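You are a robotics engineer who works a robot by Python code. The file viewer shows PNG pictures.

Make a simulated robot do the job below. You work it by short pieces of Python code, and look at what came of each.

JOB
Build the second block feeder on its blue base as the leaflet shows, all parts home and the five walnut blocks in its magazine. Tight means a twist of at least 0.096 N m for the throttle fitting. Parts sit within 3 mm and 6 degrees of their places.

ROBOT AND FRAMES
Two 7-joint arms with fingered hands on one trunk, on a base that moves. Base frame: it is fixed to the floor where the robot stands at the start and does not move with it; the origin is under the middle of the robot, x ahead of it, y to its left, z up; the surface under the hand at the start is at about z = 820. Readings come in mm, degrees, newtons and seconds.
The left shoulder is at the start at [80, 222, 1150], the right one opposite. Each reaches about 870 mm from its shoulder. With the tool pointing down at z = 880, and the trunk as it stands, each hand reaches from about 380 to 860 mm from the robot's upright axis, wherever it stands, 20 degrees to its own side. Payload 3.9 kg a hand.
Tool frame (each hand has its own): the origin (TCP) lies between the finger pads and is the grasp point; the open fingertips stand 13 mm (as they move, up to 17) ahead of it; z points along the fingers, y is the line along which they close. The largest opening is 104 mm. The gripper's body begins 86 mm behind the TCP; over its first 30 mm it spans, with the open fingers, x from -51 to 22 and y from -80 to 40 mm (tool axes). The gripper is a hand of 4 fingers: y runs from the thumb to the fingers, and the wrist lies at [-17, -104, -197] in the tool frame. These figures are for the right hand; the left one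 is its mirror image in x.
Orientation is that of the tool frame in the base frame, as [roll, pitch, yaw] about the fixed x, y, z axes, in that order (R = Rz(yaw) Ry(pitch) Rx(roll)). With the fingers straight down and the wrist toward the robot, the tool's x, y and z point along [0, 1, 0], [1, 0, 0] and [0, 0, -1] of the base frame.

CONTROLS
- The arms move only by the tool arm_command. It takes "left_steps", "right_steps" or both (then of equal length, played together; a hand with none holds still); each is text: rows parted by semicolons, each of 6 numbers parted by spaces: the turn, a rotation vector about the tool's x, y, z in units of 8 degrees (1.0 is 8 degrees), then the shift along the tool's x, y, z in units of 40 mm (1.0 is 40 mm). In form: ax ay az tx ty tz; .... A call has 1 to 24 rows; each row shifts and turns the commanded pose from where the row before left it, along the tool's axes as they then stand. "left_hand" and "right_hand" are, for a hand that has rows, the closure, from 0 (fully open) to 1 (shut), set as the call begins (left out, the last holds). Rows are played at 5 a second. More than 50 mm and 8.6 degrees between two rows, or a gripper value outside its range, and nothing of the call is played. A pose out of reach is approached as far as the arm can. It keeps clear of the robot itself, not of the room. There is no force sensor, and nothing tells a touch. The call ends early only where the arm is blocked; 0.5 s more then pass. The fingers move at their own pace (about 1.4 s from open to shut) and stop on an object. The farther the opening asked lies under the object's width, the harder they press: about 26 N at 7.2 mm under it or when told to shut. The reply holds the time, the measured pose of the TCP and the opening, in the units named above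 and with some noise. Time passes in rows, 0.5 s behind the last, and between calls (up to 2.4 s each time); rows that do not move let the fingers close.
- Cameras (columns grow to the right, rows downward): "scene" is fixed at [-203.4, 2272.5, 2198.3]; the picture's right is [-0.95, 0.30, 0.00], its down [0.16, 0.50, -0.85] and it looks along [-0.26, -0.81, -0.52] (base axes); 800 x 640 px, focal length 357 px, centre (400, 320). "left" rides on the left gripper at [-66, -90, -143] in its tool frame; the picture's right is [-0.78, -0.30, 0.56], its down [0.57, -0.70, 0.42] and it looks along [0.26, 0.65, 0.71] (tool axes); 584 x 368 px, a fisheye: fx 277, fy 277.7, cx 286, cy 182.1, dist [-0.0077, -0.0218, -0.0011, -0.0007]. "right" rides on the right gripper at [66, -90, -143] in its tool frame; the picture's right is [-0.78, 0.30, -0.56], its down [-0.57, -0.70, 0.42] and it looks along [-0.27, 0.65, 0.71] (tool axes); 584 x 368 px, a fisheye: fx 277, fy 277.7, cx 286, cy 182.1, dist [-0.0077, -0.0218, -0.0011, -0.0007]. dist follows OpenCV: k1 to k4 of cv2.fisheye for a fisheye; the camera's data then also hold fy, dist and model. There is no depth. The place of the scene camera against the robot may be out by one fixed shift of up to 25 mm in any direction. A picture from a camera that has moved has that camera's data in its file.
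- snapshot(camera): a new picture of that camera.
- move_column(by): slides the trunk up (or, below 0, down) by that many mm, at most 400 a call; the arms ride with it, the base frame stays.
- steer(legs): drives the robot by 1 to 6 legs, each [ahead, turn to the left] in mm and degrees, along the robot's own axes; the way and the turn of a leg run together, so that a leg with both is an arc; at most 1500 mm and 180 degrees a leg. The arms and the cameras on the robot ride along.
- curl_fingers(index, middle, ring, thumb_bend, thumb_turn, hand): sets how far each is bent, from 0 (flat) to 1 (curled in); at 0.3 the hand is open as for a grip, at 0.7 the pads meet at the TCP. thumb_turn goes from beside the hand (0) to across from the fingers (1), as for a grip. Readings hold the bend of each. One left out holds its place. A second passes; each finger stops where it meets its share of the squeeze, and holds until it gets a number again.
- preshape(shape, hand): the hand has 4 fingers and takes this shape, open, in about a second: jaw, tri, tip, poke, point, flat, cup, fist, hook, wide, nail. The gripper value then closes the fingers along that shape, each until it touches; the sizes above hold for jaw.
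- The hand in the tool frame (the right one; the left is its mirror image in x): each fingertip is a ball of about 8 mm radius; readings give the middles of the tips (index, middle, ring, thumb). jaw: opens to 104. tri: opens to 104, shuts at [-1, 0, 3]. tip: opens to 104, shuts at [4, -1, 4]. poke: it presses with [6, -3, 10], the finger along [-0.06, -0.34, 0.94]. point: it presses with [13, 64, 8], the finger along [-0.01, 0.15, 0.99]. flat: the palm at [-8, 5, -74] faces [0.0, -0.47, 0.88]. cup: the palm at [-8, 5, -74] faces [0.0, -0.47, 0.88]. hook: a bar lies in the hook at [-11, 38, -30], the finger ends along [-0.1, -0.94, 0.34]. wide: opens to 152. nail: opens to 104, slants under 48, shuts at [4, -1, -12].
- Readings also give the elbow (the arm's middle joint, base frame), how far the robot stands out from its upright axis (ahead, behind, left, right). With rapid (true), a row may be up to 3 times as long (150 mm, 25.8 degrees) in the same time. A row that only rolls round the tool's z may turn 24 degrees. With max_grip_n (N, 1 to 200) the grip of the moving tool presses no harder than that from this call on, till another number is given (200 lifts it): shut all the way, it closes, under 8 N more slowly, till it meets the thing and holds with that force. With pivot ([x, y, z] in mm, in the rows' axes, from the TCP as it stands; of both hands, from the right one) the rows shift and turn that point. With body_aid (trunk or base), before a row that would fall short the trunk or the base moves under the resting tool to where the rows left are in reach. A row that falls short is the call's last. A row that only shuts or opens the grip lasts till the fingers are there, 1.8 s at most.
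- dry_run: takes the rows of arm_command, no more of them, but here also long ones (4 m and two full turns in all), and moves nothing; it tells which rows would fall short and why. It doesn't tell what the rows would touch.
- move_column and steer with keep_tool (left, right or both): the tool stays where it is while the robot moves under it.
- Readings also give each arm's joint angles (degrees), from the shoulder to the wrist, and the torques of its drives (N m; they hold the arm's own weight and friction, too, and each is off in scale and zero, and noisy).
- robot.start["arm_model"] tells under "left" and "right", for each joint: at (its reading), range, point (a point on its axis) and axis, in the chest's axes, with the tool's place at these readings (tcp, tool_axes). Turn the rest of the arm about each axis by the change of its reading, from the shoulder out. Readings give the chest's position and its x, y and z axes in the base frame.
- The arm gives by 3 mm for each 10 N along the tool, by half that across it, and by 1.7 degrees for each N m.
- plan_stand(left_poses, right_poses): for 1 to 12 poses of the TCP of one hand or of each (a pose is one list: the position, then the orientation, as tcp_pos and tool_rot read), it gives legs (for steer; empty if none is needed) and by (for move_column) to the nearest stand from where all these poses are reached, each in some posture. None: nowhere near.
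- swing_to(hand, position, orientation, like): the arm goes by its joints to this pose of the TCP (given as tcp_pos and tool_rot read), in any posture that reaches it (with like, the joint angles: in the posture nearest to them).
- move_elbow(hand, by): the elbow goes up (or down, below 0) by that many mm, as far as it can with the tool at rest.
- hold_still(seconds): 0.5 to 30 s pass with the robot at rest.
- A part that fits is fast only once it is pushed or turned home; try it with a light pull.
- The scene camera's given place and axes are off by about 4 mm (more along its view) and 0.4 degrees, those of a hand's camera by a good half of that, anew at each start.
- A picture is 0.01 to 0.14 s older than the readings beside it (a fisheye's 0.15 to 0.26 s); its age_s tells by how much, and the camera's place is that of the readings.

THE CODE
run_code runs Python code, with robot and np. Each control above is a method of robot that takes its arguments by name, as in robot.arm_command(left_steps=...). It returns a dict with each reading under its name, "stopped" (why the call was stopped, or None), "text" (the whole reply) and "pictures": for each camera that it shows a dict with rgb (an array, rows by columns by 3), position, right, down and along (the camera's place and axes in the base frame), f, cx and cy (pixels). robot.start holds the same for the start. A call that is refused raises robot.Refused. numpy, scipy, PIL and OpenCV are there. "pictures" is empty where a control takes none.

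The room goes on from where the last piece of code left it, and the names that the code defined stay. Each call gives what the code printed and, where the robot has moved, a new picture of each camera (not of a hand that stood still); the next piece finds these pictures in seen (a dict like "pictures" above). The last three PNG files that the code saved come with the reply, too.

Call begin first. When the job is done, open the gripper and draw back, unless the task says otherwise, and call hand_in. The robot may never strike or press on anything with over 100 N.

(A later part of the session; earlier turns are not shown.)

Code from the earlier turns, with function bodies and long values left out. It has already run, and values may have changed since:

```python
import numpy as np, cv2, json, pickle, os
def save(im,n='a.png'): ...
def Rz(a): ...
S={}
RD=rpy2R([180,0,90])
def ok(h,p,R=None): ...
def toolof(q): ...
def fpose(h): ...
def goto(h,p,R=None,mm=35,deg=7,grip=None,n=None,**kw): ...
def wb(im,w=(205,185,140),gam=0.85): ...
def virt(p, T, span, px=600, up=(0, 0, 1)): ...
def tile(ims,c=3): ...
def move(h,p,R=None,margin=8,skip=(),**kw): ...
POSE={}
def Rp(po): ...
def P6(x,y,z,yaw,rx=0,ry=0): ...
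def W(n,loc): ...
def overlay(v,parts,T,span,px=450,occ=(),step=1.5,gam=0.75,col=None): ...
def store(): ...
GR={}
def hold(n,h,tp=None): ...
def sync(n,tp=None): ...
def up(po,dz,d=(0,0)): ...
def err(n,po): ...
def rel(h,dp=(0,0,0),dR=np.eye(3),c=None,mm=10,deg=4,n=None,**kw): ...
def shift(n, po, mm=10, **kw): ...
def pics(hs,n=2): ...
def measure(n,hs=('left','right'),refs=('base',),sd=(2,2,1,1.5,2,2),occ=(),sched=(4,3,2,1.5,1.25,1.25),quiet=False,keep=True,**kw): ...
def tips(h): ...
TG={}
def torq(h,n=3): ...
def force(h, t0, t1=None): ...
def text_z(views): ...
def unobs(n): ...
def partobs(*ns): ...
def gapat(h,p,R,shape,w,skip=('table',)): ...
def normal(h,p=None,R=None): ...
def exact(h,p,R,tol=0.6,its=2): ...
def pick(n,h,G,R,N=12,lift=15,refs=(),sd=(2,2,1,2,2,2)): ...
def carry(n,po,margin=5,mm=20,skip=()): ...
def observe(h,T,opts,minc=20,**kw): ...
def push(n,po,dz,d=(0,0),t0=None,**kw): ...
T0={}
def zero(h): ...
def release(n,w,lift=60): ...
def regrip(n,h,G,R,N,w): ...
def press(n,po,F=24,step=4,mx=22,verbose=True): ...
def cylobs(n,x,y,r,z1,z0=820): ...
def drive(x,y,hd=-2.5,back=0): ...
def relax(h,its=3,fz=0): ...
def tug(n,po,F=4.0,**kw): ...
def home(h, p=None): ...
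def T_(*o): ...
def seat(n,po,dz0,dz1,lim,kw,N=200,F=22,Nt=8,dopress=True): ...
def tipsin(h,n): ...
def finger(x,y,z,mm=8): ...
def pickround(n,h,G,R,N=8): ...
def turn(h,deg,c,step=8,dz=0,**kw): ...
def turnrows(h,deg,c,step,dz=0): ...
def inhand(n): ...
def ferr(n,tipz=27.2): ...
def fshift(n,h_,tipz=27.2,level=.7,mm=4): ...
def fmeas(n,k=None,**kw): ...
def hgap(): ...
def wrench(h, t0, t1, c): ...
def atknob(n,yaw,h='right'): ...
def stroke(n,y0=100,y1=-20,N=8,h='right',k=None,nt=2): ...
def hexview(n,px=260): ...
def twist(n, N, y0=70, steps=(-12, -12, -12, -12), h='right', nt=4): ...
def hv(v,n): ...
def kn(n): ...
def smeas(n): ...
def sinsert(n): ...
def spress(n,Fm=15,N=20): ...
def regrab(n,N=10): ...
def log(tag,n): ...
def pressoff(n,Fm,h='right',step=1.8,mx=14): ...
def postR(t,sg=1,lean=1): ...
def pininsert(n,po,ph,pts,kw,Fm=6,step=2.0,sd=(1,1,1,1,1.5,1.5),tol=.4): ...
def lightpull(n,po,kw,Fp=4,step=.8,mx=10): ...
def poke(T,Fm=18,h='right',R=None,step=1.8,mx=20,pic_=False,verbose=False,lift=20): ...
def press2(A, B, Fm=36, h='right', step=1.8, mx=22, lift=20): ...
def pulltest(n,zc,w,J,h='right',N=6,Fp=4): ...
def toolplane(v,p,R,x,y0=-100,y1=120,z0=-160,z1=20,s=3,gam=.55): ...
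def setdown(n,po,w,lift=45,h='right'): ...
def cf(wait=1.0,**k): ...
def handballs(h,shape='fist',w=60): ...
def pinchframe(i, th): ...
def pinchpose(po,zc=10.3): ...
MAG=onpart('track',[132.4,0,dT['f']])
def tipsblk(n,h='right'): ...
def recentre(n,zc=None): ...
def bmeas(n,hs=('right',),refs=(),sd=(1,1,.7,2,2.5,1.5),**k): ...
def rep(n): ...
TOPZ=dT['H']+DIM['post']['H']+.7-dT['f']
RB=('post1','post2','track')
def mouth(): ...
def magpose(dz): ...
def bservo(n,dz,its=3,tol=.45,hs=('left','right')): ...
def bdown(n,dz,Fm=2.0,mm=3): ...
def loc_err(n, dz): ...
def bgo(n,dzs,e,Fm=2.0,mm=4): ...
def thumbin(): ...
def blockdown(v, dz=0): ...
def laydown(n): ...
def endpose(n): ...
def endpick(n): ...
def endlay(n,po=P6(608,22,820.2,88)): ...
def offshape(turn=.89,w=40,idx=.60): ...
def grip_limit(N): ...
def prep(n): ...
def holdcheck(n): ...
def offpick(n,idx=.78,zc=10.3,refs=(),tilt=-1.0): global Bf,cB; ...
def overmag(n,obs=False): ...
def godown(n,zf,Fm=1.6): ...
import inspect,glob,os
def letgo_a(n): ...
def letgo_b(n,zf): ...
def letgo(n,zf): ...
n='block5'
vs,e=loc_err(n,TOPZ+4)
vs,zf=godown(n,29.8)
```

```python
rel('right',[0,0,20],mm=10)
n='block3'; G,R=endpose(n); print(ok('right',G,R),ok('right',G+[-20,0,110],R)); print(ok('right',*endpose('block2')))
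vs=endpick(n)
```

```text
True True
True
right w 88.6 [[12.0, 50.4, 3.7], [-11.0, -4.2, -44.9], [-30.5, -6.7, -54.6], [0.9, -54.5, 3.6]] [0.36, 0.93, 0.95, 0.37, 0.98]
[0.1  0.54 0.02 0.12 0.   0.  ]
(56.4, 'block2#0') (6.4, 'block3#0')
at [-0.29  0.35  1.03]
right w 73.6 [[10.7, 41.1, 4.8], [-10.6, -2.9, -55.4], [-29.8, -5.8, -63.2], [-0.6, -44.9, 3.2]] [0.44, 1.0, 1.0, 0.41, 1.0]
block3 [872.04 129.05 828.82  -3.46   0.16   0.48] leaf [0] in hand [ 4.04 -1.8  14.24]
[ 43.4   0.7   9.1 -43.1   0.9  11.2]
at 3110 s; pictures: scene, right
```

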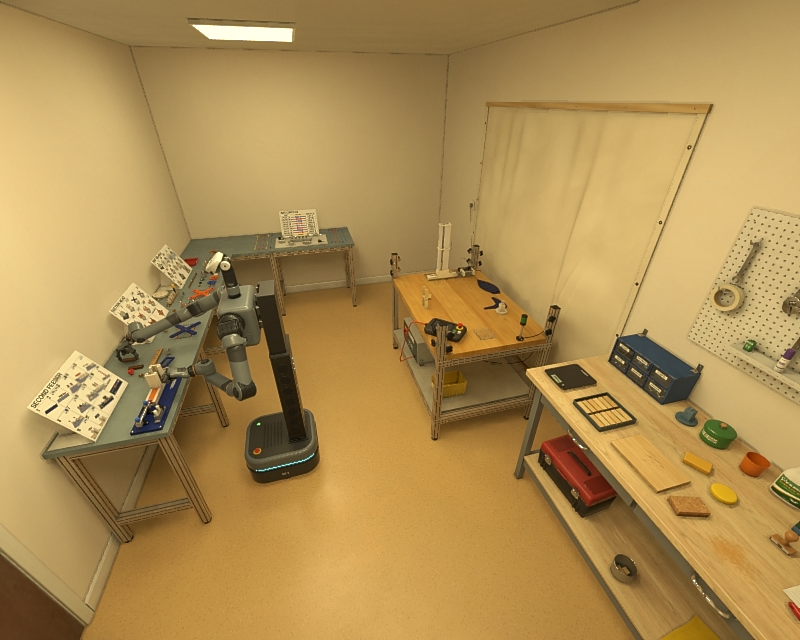

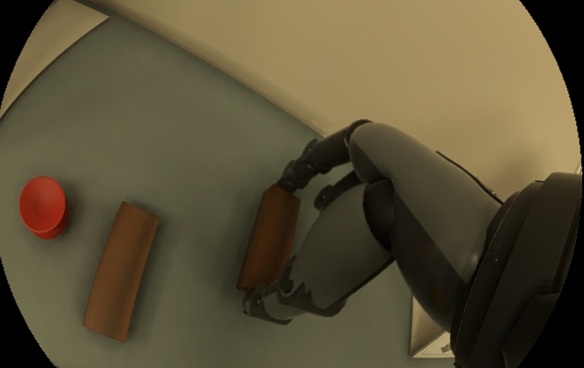

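```python
vs=endlay(n); print(POSE[n]); store()
```

```text
block3 [607.81  22.75 833.64  87.56  -0.73   0.83] leaf [0] in hand [ 4.18 -1.68 14.27]
(16.9, 'cross')
set down [-1.32 -0.48  4.24]
block3 [609.15  22.48 820.2  -91.65   0.     0.  ] leaf [0]
[609.15  22.48 820.2  -91.65   0.     0.  ]
at 3124 s; pictures: scene, right
```

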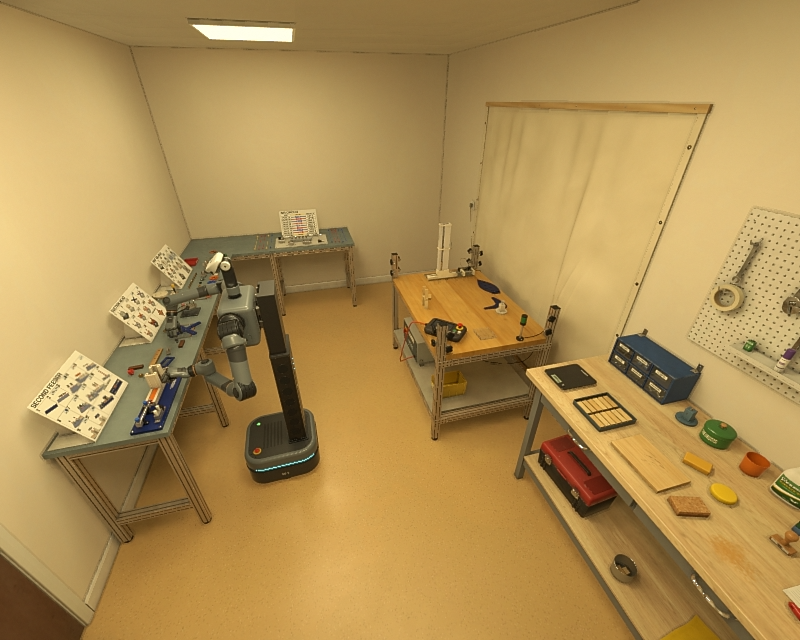

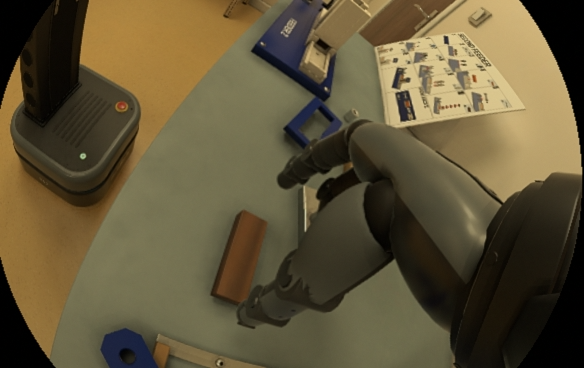

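```python
vs=prep(n); vs=offpick(n); vs=holdcheck(n)
save(tile([overlay(vs[0],[n],POSE[n][:3],130,500,gam=.6),wb(virt(vs[0],POSE[n][:3],130,500)['rgb'],gam=.6)],2))
```

```text
{'thumb_turn': 0.93} index [9.1, 26.3, 3.8] thumb [8.3, -29.0, 3.2] [0.56, 0.0, 0.0, 0.39, 0.94]
{'thumb_turn': 0.89} index [9.1, 26.3, 3.8] thumb [14.8, -32.0, 3.9] [0.56, 0.0, 0.0, 0.41, 0.9]
{'index': 0.6} index [9.2, 20.9, 3.6] thumb [14.8, -32.0, 3.9] [0.6, 0.0, 0.0, 0.41, 0.9]
right w 36.7 [[9.2, 20.9, 3.6], [-10.9, 105.6, -19.0], [-38.2, 97.1, -23.5], [14.8, -32.0, 3.9]] [0.6, 0.0, 0.0, 0.41, 0.9]
block3 [608.85  22.33 820.2  -91.71   0.     0.  ] leaf [0]
gap (15.0, 'rack#b1') (1.9, 'table')
[ -4.6  32.3   9.9   0.1 -20.7  10.2] [ 0.71 -0.81 -0.25]
{'index': 0.78} index [6.8, 0.8, -3.3] thumb [14.8, -36.3, 3.6] [0.74, 0.0, 0.0, 0.41, 0.89]
span 38.6 [  1.9  13.2  17.1   1.2 -24.9  10.7] [ 0.76 -0.9  -0.31]
[602.22  20.67 826.33 -94.36  -0.69   0.57] hand [ 10.67 -18.41  14.03] [ 179.9   -0.4 -166.1] tips [ -0.6  19.1  16.7   0.5 -18.8   9.8]
[602.22  21.49 837.65 -94.99  -1.08  -0.14] hand [ 10.73 -18.67  14.02] [ 179.1   -0.3 -166. ] tips [ -1.3  19.2  16.9  -0.  -18.6   9.4]
[601.99  21.58 837.92 -94.87  -1.47  -0.2 ] hand [ 10.73 -18.78  13.97] [ 178.8   -0.2 -166.1] tips [ -0.8  19.2  17.    0.3 -18.6   9.3]
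at 3159 s; pictures: scene, right, a.png
```

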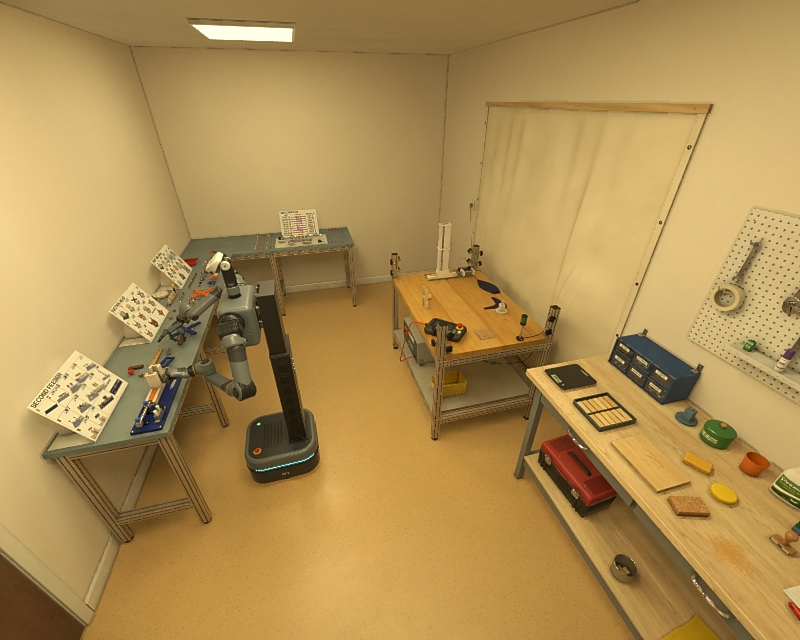

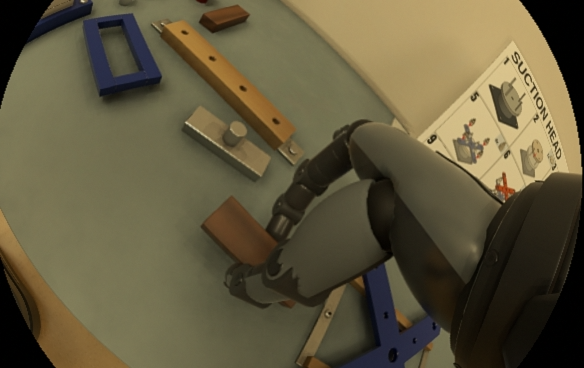

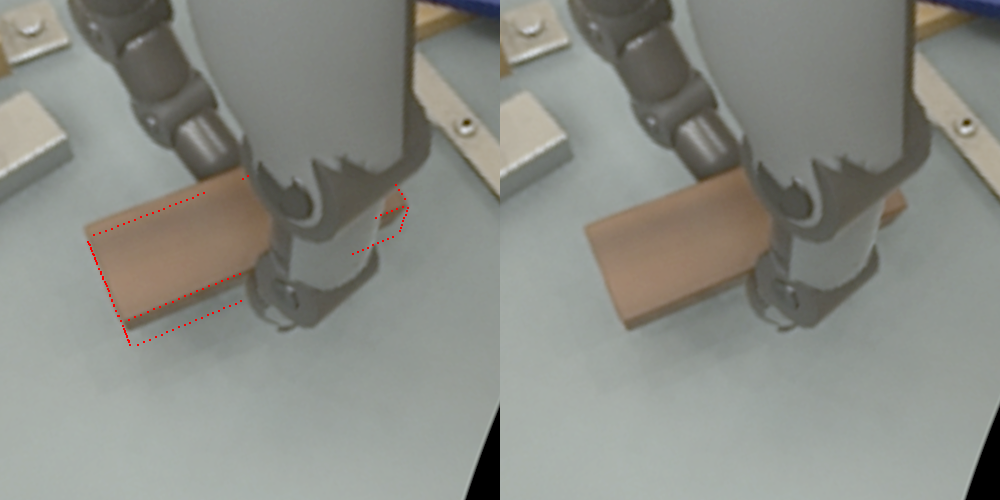

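```python
sync(n); q0=POSE[n].copy()
best=[]
for roll in (8,13,18):
    POSE[n]=q0.copy(); POSE[n][4]=roll; POSE[n][2]+=3; POSE[n][0]+=2; hold(n,'right')
    vs=bmeas(n,cams=None,sd=(2,2,2,2,4,2)); rep(n); best.append(overlay(vs[0],[n],POSE[n][:3],110,450,gam=.6))
save(tile(best,3))
```

```text
[605.37  21.13 840.86 -95.4   13.3   -0.7 ] hand [  9.73 -15.54  10.97] [-166.5    0.3 -165.6] tips [ -1.   18.9   9.4   0.4 -19.6  11.6]
[605.33  21.27 841.02 -95.17  13.34  -0.25] hand [  9.88 -15.56  10.85] [-166.4   -0.2 -165.8] tips [ -0.9  18.9   9.3   0.4 -19.6  11.5]
[601.9   21.66 849.04 -95.06  24.31   0.34] hand [ 10.75 -18.93   2.84] [-155.4   -0.7 -165.9] tips [ -0.9  20.2  -3.2   0.4 -17.2   6.3]
at 3160 s; pictures: scene, a.png
```

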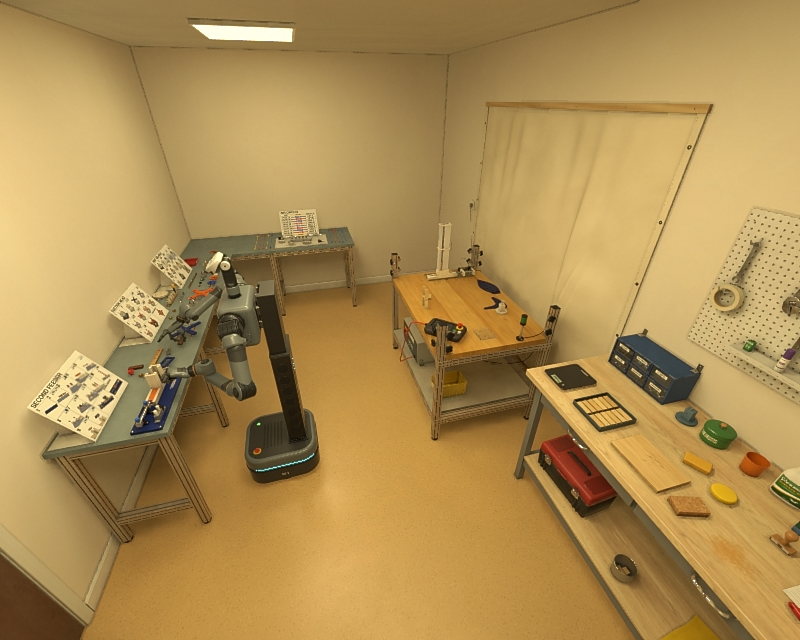

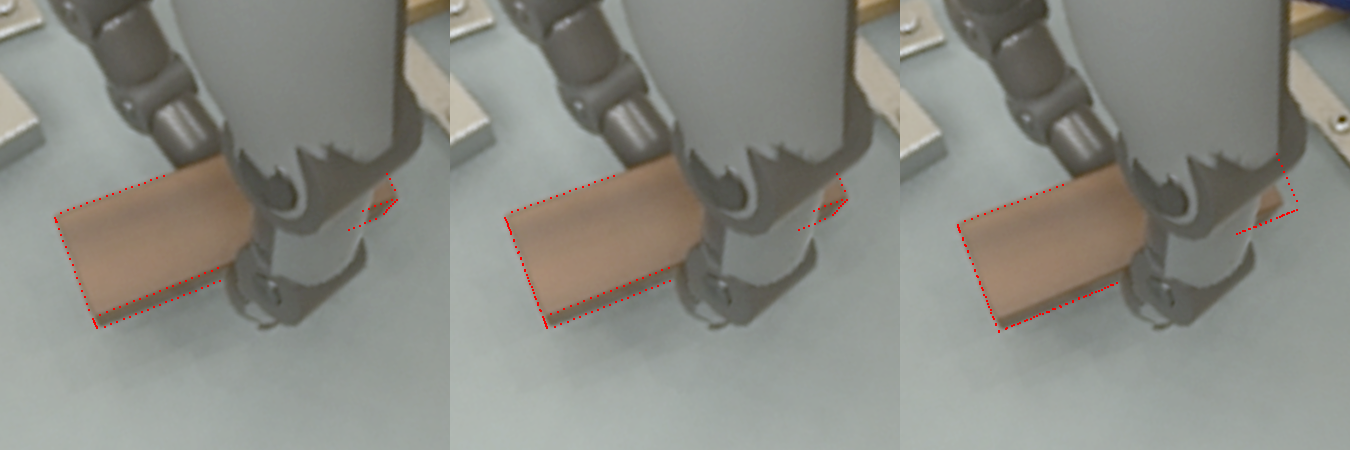

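```python
POSE[n]=q0.copy(); POSE[n][4]=12; POSE[n][2]+=3; POSE[n][0]+=2.5; hold(n,'right')
vs=bmeas(n,cams=None,sd=(2,2,2,2,4,2)); rep(n)
q=POSE[n].copy(); q[4:]=0; q[2]+=5; shift(n,q,mm=4); vs=bmeas(n,cams=None); rep(n)
inh=GR[n]
vs=overmag(n)
vs=pics(['left','right'],3)
save(tile([overlay(vs[0],[n,'post1','post2'],up(MAG,TOPZ)[:3],110,600,gam=.6),overlay(vs[1],[n,'post1','post2'],up(MAG,TOPZ)[:3],110,600,gam=.6)],2))
```

```text
[605.33  21.26 840.92 -95.24  13.36  -0.23] hand [  9.86 -15.56  10.91] [-166.4   -0.2 -165.7] tips [ -1.   18.9   9.3   0.4 -19.5  11.5]
[605.28  20.17 846.21 -95.06   0.97  -0.03] hand [  9.74 -15.51  10.89] [-165.6   -0.2 -165.8] tips [ -1.1  19.2   9.1   0.3 -19.3  11.8]
[ -0.63   0.58 115.23   1.06  -1.03  -0.35] 81.5
[639.16 450.61 960.83 -92.7    0.94  -0.91] hand [ 10.19 -14.98  11.4 ] [-164.4    0.7 -165.1] tips [ -0.3  17.9   9.4   1.5 -20.4  12.9]
111.17251067563868 [-0.31 -0.24 -0.45 -0.29  0.17 -0.1 ]
[636.74 450.77 956.33 -92.44  -0.42   0.29] hand [ 10.7  -14.9   11.62] [-164.6    0.6 -164.8] tips [ -0.2  19.   10.3   1.7 -19.4  13.7]
at 3173 s; pictures: scene, right, a.png
```

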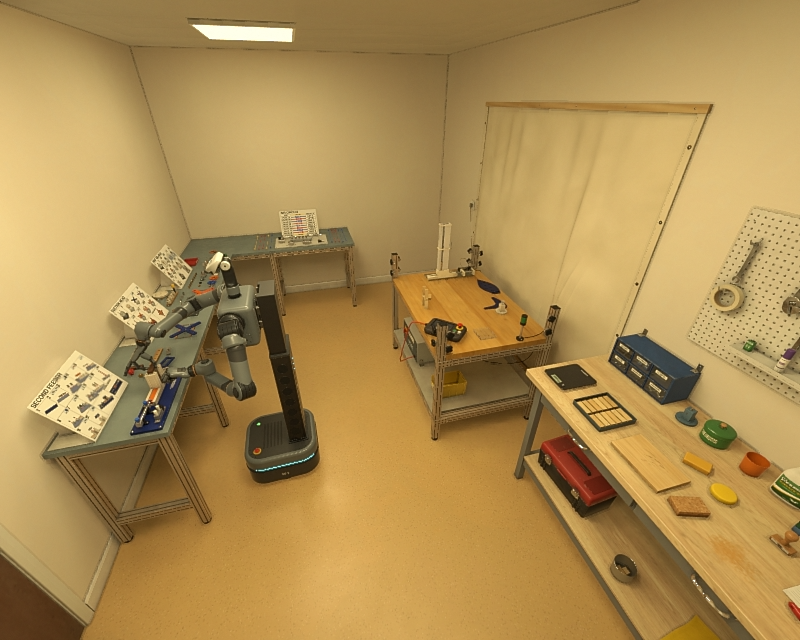

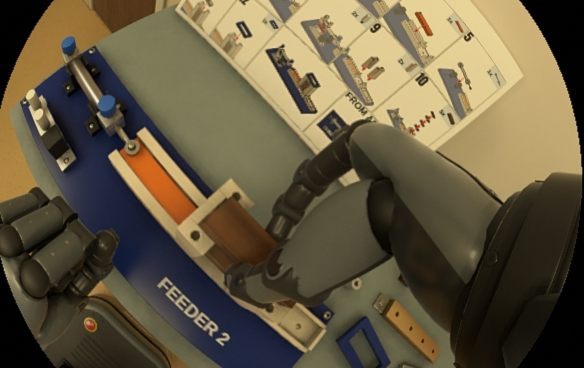

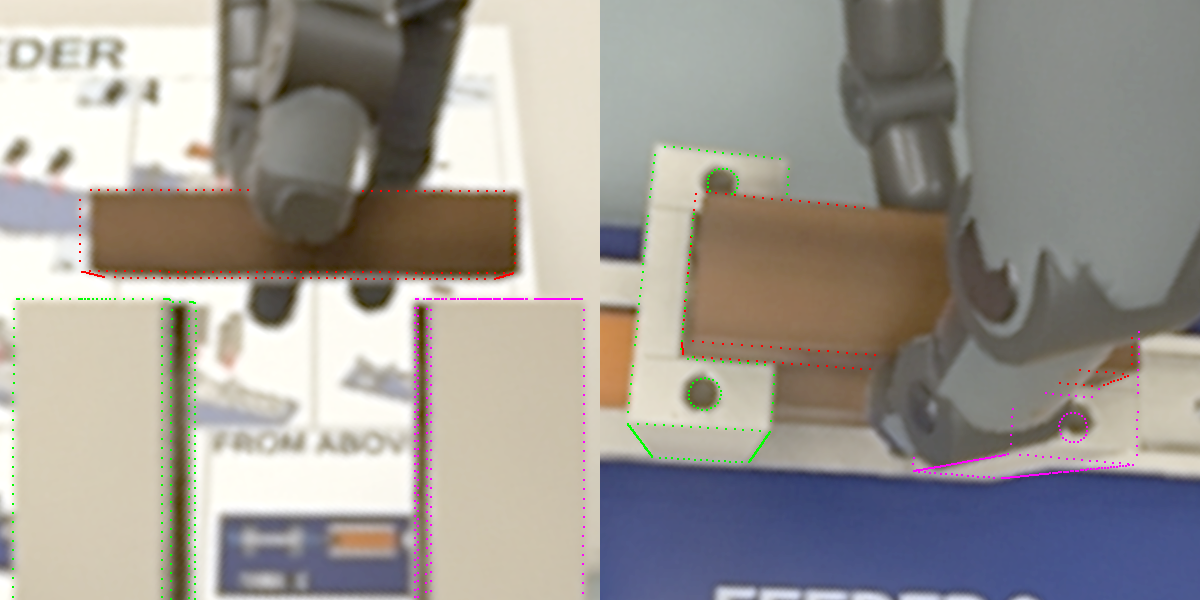

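```python
sync(n); POSE[n][:3]+=Rp(MAG)@[1.0,0,0]; hold(n,'right'); rep(n)
shift(n,magpose(TOPZ+4),mm=2); vs,e=loc_err(n,TOPZ+4); print(e)
vs,zf=godown(n,44.3); print(zf)
save(tile([overlay(vs[0],[n,'post1','post2'],up(MAG,55)[:3],130,600,gam=.6),wb(virt(vs[1],up(MAG,55)[:3],130,600)['rgb'],gam=.6)],2))
```

```text
[636.08 449.73 956.5  -92.43  -0.39   0.19] hand [  9.73 -15.16  11.6 ] [-164.6    0.6 -164.8] tips [ -1.2  19.6  10.1   0.7 -18.8  13.5]
[-0.35  0.7  -0.75  0.24  0.05 -0.1 ]
107 [-0.47  0.78  0.25  0.18  0.05 -0.09] F [ 0.06  0.12 -0.11]
104 [ 0.44  0.03  0.09  0.16  0.08 -0.06] F [ 0.36 -0.34  0.22]
100 [ 0.63  0.25  0.6   0.15  0.11 -0.01] F [0.64 0.06 0.1 ]
92 [-0.51  0.32 -0.42  0.17  0.14 -0.02] F [ 0.85 -0.36  0.69]
78 [-0.48 -0.65 -0.09  0.21  0.1  -0.06] F [-0.33 -0.26 -0.18]
64 [-1.12 -0.47  1.61  0.2   0.14 -0.09] F [ 0.1  -0.03  2.76]
65.78107872560051
at 3185 s; pictures: scene, right, a.png
```

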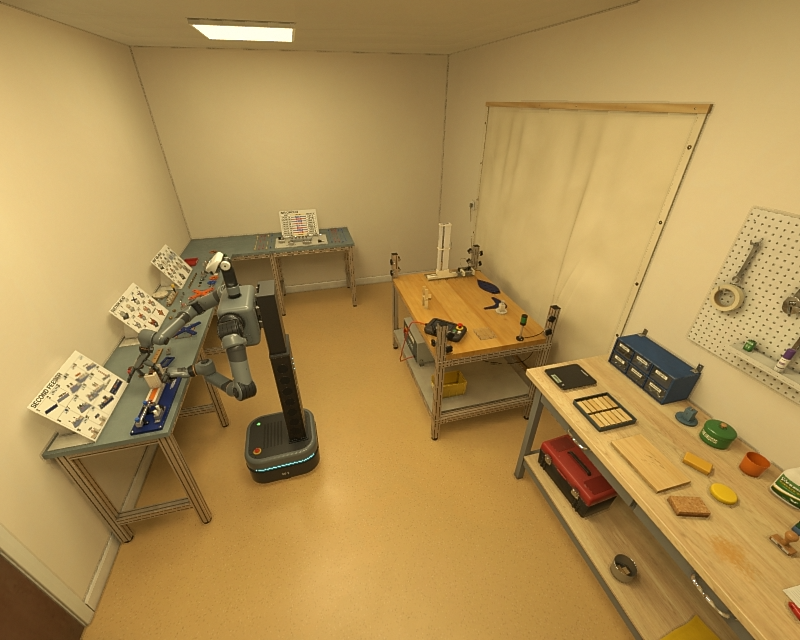

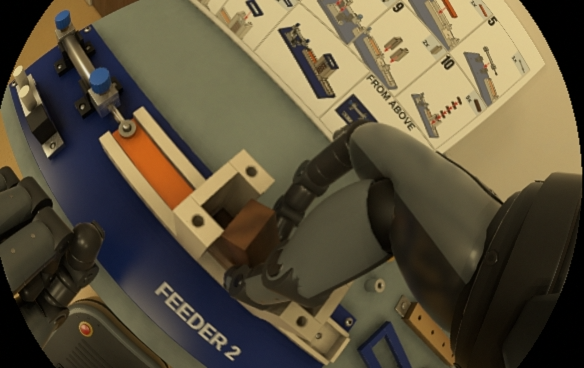

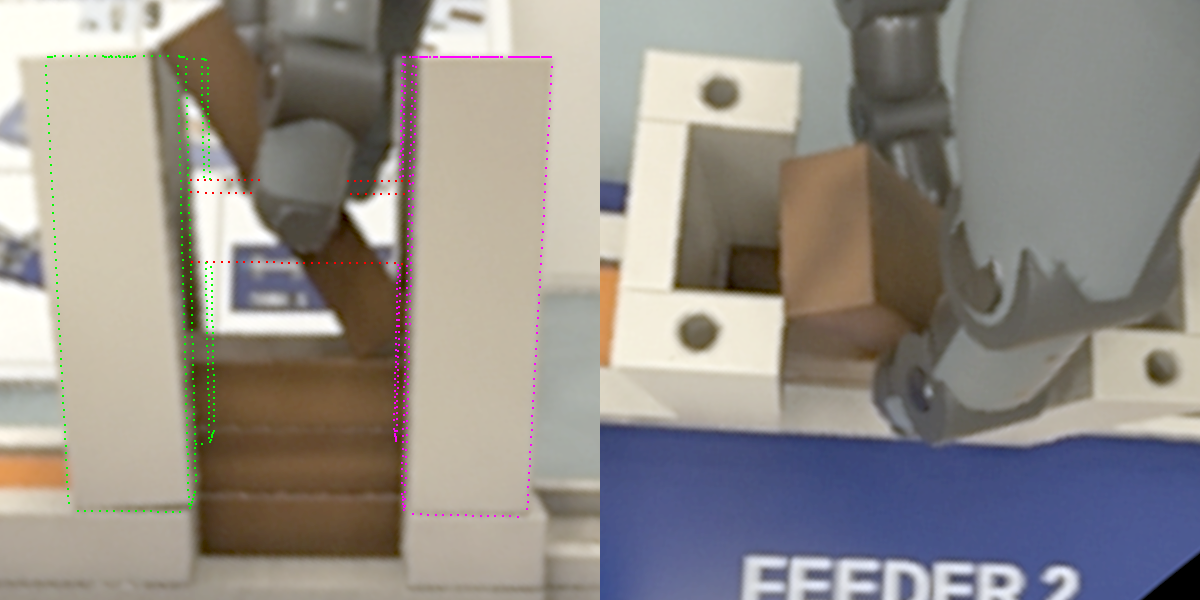

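```python
ims=[]
for d in (4,6,10):
    rel('right',Rp(MAG)@[.3,0,d],mm=2); print(force('right',T0['right']),tipsblk(n).ravel()); vs=pics(['left','right'],2)
    ims.append((overlay(vs[0],['post1','post2'],up(MAG,70)[:3],140,450,gam=.6),wb(virt(vs[1],up(MAG,70)[:3],140,450)['rgb'],gam=.6)))
save(tile([i[0] for i in ims]+[i[1] for i in ims],3))
```

```text
[ 0.41  0.69 -1.38] [  0.9  18.5  14.5   3.1 -19.5  16.7]
[ 0.32  0.63 -1.06] [ -0.9  17.3  19.4   1.3 -20.7  21.6]
[ 1.12  1.11 -2.05] [  0.7  18.3  29.1   2.9 -19.7  31.3]
at 3190 s; pictures: scene, right, a.png
```

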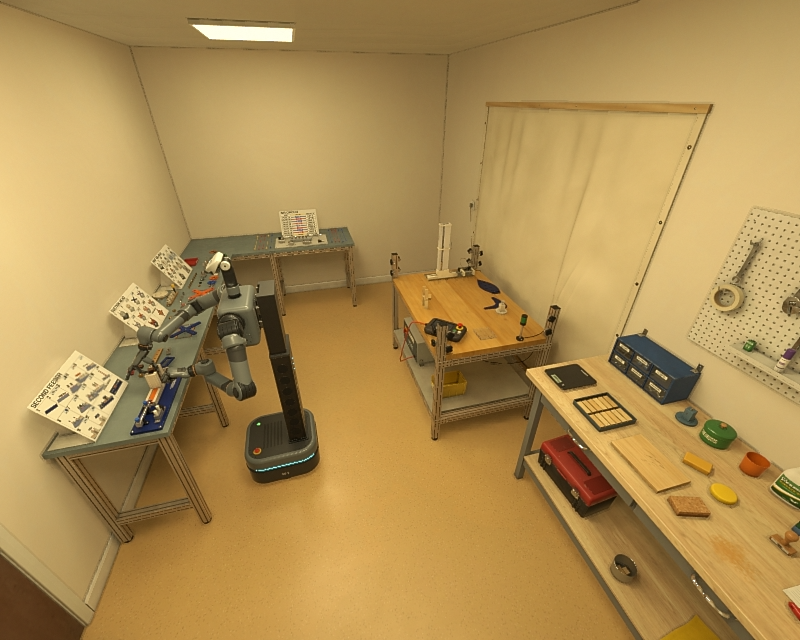

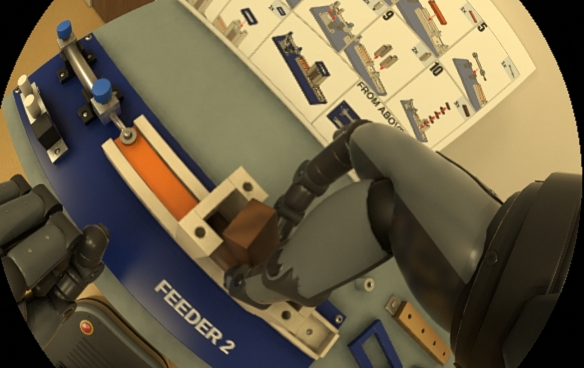

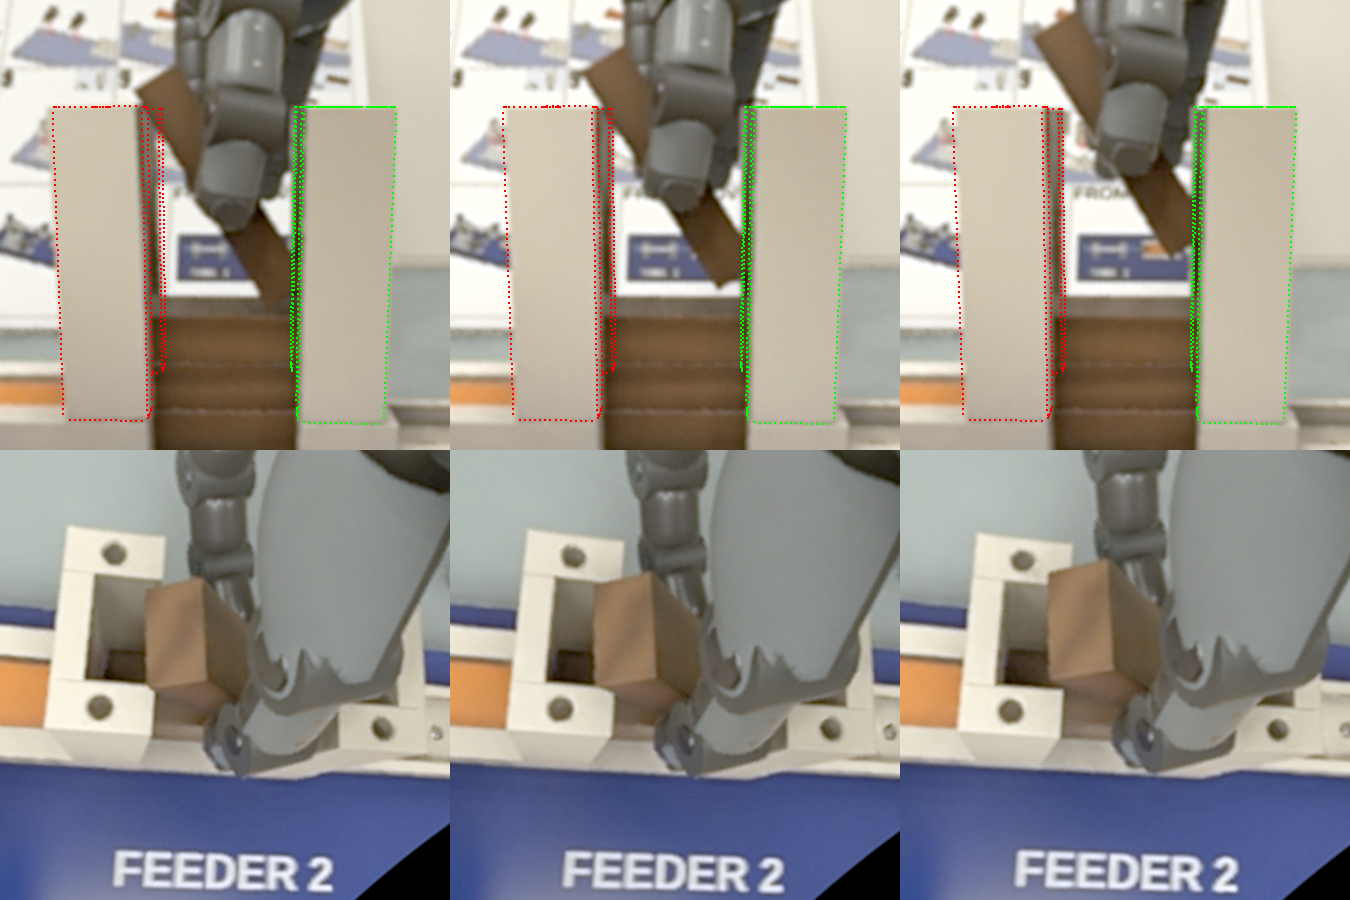

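```python
for d in (12,18,30):
    rel('right',[0,0,d],mm=3 if d<20 else 6); print(force('right',T0['right']))
sync(n); q=POSE[n].copy(); c=W(n,[0,0,11.5])
from scipy.spatial.transform import Rotation as Ro
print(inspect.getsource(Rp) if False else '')
q2=q.copy(); q2[5]=57; print(Rp(q2)[:,0],Rp(q)[:,0])
if Rp(q2)[2,0]>0: q2[5]=-57
q2[:3]=c-Rp(q2)@[0,0,11.5]; POSE[n]=q2; hold(n,'right')
vs=bmeas(n,('left','right'),sd=(2,2,2,4,4,4),cams=None); rep(n)
save(tile([overlay(v,[n,'post1','post2'],POSE[n][:3],160,600,gam=.6) for v in vs],2))
```

```text
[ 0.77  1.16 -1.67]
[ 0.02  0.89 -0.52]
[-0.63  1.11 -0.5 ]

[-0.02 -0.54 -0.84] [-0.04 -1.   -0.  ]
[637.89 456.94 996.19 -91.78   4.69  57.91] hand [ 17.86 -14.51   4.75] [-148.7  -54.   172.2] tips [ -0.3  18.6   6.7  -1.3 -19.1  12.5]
at 3194 s; pictures: scene, right, a.png
```

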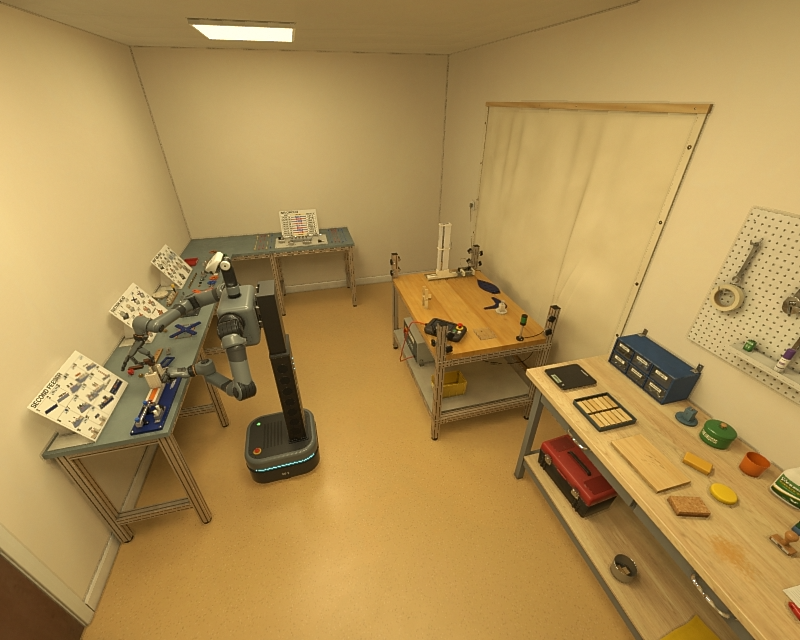

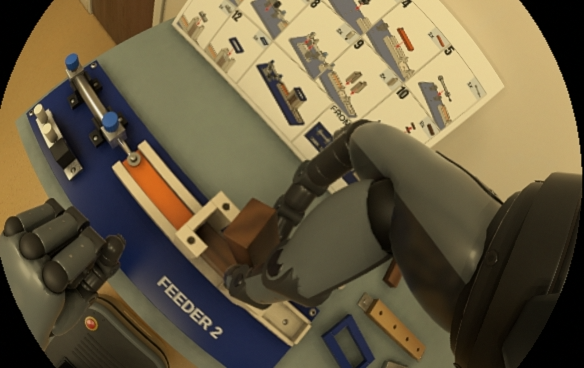

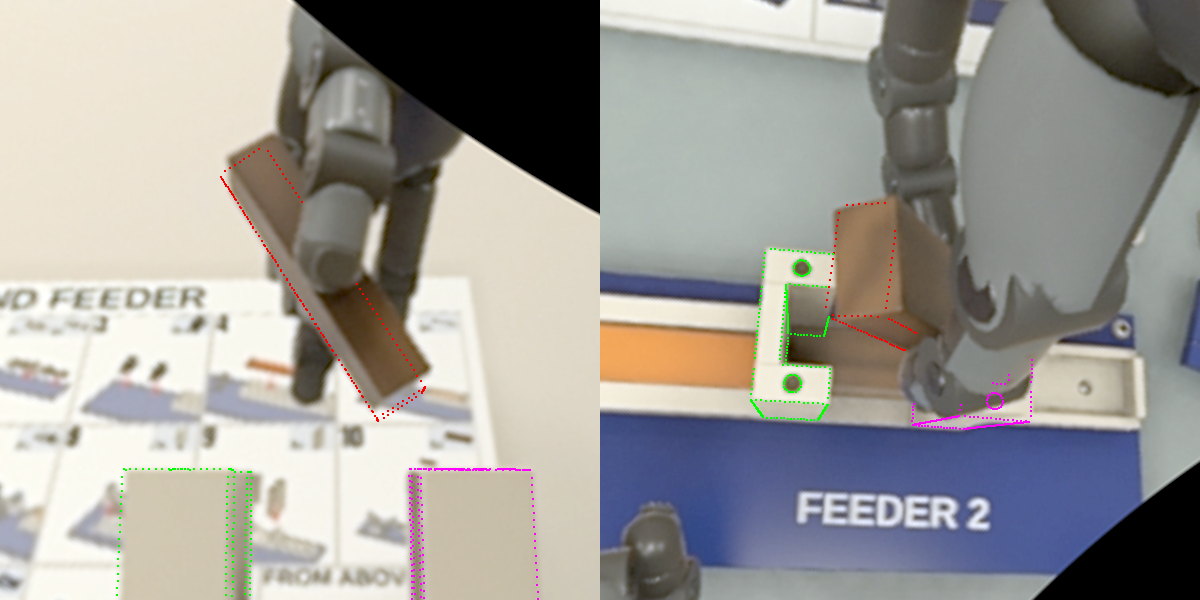

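```python
p,R=fpose('right'); t=np.array(S['right_fingertips']); cl=(t[0]+t[3])/2
po=P6(598,24,820.2,-92.4); ex=Rp(po)[:,0]; corner=po[:3]+37.4*ex
def pc(th,dz=0):
    th=np.radians(th); return corner-ex*(37.4*np.cos(th)-10.5*np.sin(th))+np.array([0,0,37.4*np.sin(th)+10.5*np.cos(th)+dz])-R@cl
print(gapat('right',pc(0),R,'fingers',0,skip=(n,'table')),gapat('right',pc(0),R,'fingers',0,skip=(n,)),gapat('right',pc(58),R,'fingers',0,skip=(n,)))
rel('right',[0,0,25],mm=10)
p1,_=fpose('right')
goto('right',np.r_[615,200,p1[2]],R,mm=25); goto('right',pc(58,70),R,mm=25); goto('right',pc(58,12),R,mm=10); exact('right',pc(58,12),R)
sync(n); vs=pics(['right'],2); zero('right')
save(overlay(vs[0],[n,'weight'],POSE[n][:3],200,600,gam=.6))
```

```text
(-11.8, 'rack#b1') (-12.9, 'table') (12.1, 'rack#b1')
at 3205 s; pictures: scene, right, a.png
```

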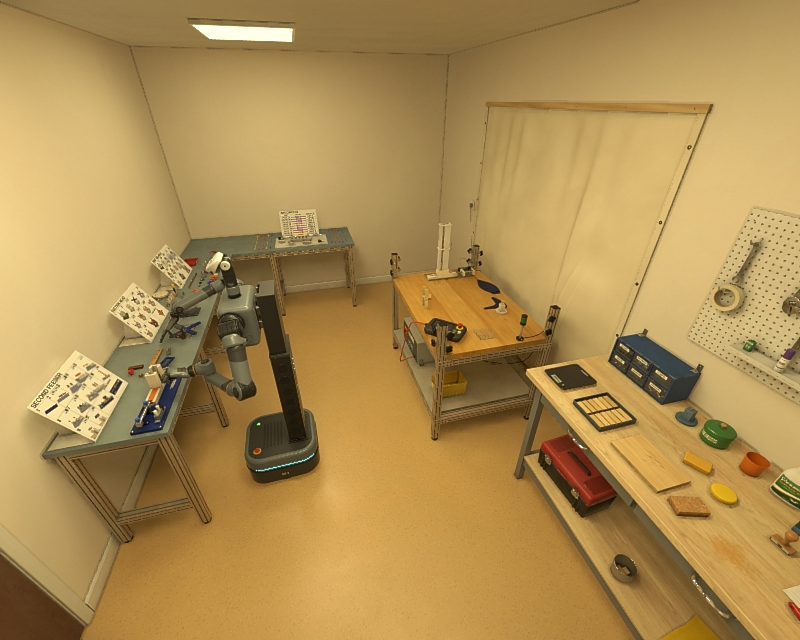

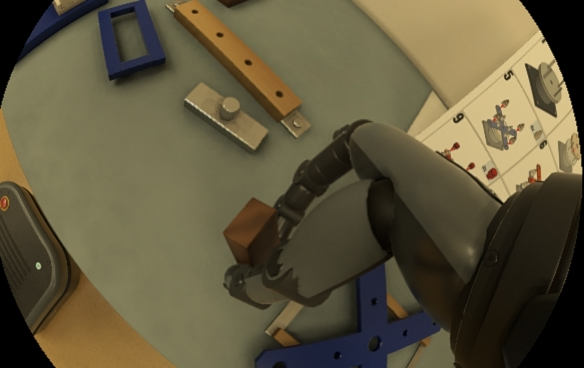

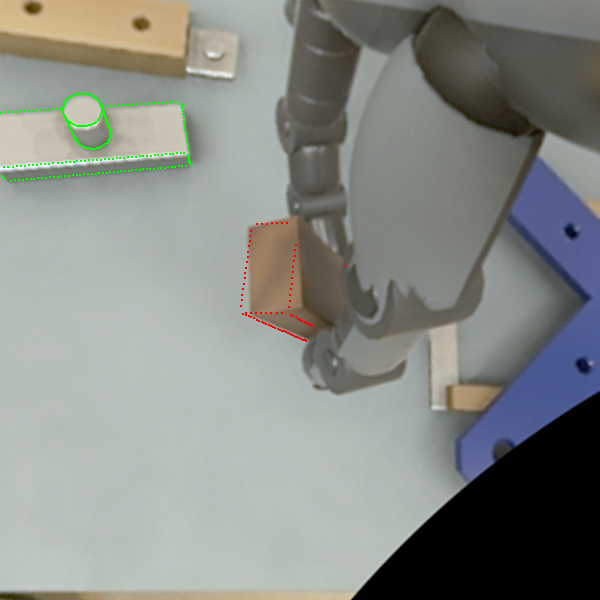

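```python
po=P6(572,26,820.2,-92.4); ex=Rp(po)[:,0]; corner=po[:3]+37.4*ex
R0=R.copy(); R=Ro.from_rotvec(ex*np.radians(13.8)).as_matrix()@R0
for th,dz in ((58,0),(30,1),(0,2.5)): print(gapat('right',pc(th,dz),R,'fingers',0,skip=(n,'table')),gapat('right',pc(th,dz),R,'fingers',0,skip=(n,)))
print([ (pc(0,2.5)+R@x).round(1) for x in t])
```

```text
(40.4, 'rack#b1') (25.7, 'table')
(30.4, 'rack#b1') (17.2, 'table')
(16.2, 'rack#b1') (1.4, 'table')
[array([590.7,  26.3, 836.7]), array([698.5,  32. , 848.1]), array([696.3,   3.4, 852.3]), array([553.3,  25.7, 829.7])]
at 3205 s; pictures: none, as the robot has not moved
```

```python
goto('right',pc(58,14),R,mm=8); exact('right',pc(58,10),R); zero('right'); ims=[]
for th,dz in ((58,3),(50,2.5),(40,2.5),(30,2.5),(20,2.5),(12,2.8),(6,3),(2,3.2)):
    goto('right',pc(th,dz),R,mm=2.5); F=force('right',T0['right']); tt=np.array(S['right_fingertips']); print(th,F,np.linalg.norm(tt[0]-tt[3]).round(1))
    if th in (40,20,2): ims.append(wb(virt(pics(['right'],1)[0],po[:3]+[0,0,15],150,450)['rgb'],gam=.6))
    if F[2]>6: break
save(tile(ims,3))
```

```text
58 [ 0.98 -0.14 -1.18] 36.8
50 [ 0.64 -0.85 -0.26] 36.8
40 [ 0.53 -0.69 -0.41] 36.8
30 [-0.59  0.08  1.67] 36.8
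20 [ 0.36 -1.23  0.08] 36.8
12 [ 0.94 -1.36 -0.79] 36.8
6 [ 0.99 -1.48 -0.14] 36.8
2 [ 0.6  -0.99  0.58] 36.8
at 3217 s; pictures: scene, right, a.png
```

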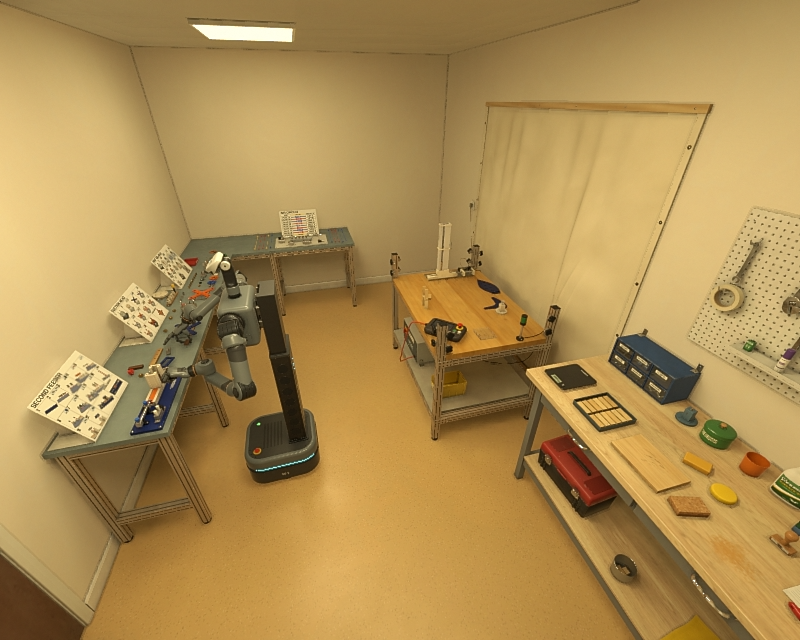

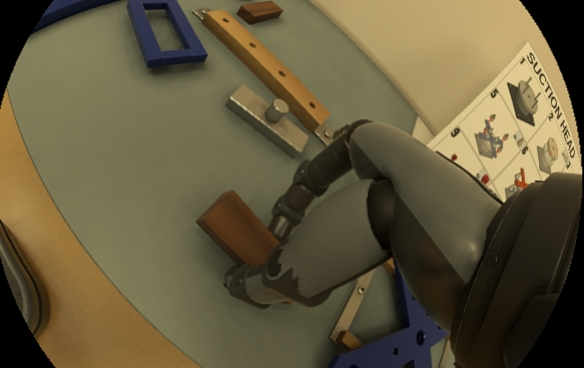

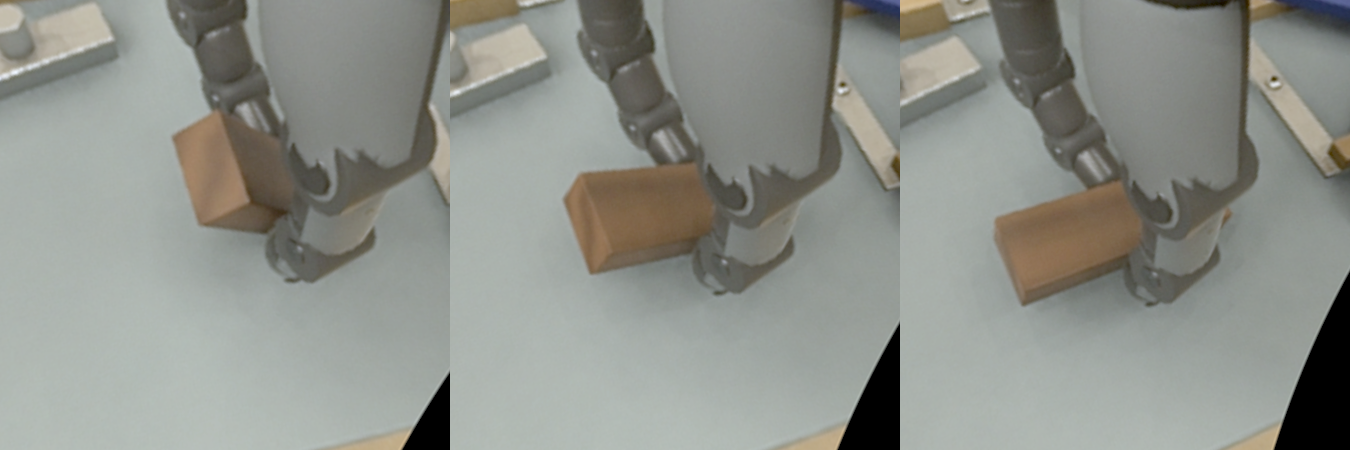

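```python
goto('right',pc(0,2.4),R,mm=1.5); print(force('right',T0['right']))
cf(index=.6,wait=.6); GR.pop(n); ey=Rp(po)[:,1]
rel('right',-4*ey+[0,0,1.5],mm=2); rel('right',[0,0,40],mm=8); POSE[n]=po.copy()
move('right',POSE[n][:3]+[0,-25,110],Rz(5)@RD)
vs=measure(n,['right'],refs=('weight','frame'),sd=(4,4,.1,4,0,0),thr=3,step=1.2); partobs(n)
save(overlay(vs[0],[n,'weight'],POSE[n][:3],200,600,gam=.6))
```

```text
[-0.61 -1.37  1.95]
{'index': 0.6} index [9.6, 19.5, 1.4] thumb [14.5, -36.1, 3.2] [0.63, 0.0, 0.0, 0.38, 0.9]
block3 [573.36  29.38 820.2  -91.4    0.     0.  ] leaf [0]
at 3224 s; pictures: scene, right, a.png
```

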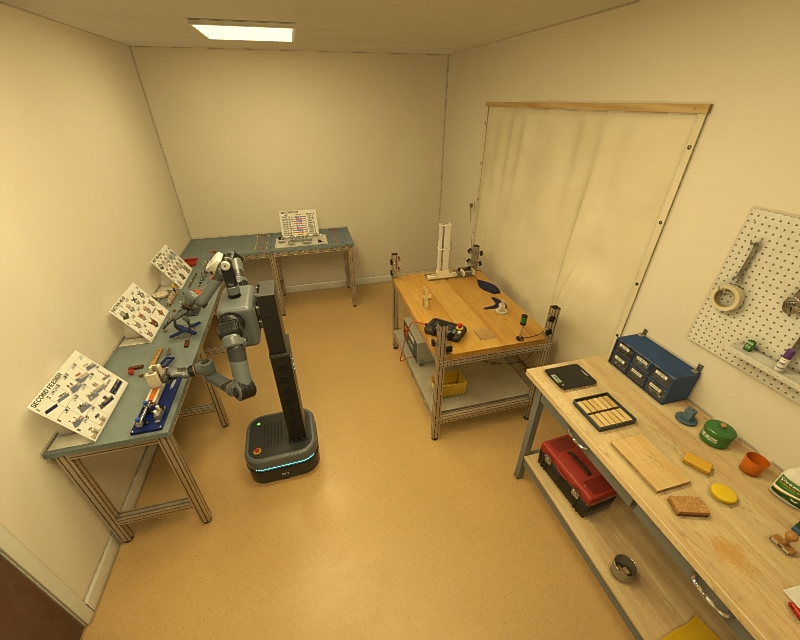

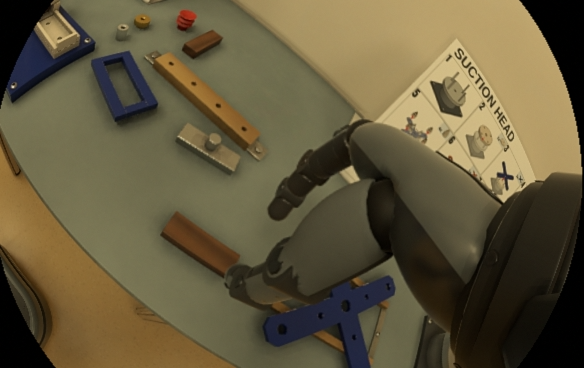

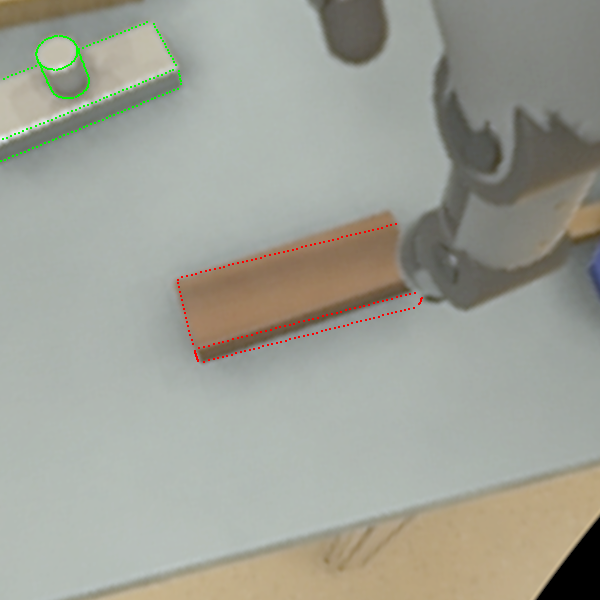

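```python
POSE[n][3]+=3.5; POSE[n][0]+=2
vs=measure(n,['right'],refs=('weight','frame'),sd=(2,2,.1,2,0,0),thr=3,step=1.2); partobs(n); im0=overlay(vs[0],[n,'weight'],POSE[n][:3],200,450,gam=.6)
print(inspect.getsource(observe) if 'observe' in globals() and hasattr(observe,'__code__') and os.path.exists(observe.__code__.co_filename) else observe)
print(POSE['post1'],POSE['post2'],TG['postL'],TG['postR'])
Ru=Rz(5)@RD; VS=[]
for d in ([-5,-55,150],[25,-60,135],[-40,-50,140]):
    move('right',MAG[:3]+d,Ru,margin=10); VS+=pics(['right'],3)
VS+=pics(['left'],3)
save(tile([im0]+[overlay(v,['post1','post2'],up(MAG,TOPZ)[:3],130,450,gam=.6) for v in VS[:3]],4))
```

```text
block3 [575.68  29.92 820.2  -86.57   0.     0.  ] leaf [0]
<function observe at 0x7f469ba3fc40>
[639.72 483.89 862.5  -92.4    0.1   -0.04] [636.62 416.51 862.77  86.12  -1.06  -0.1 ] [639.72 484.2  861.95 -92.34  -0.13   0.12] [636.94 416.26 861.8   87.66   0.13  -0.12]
at 3232 s; pictures: scene, right, a.png
```

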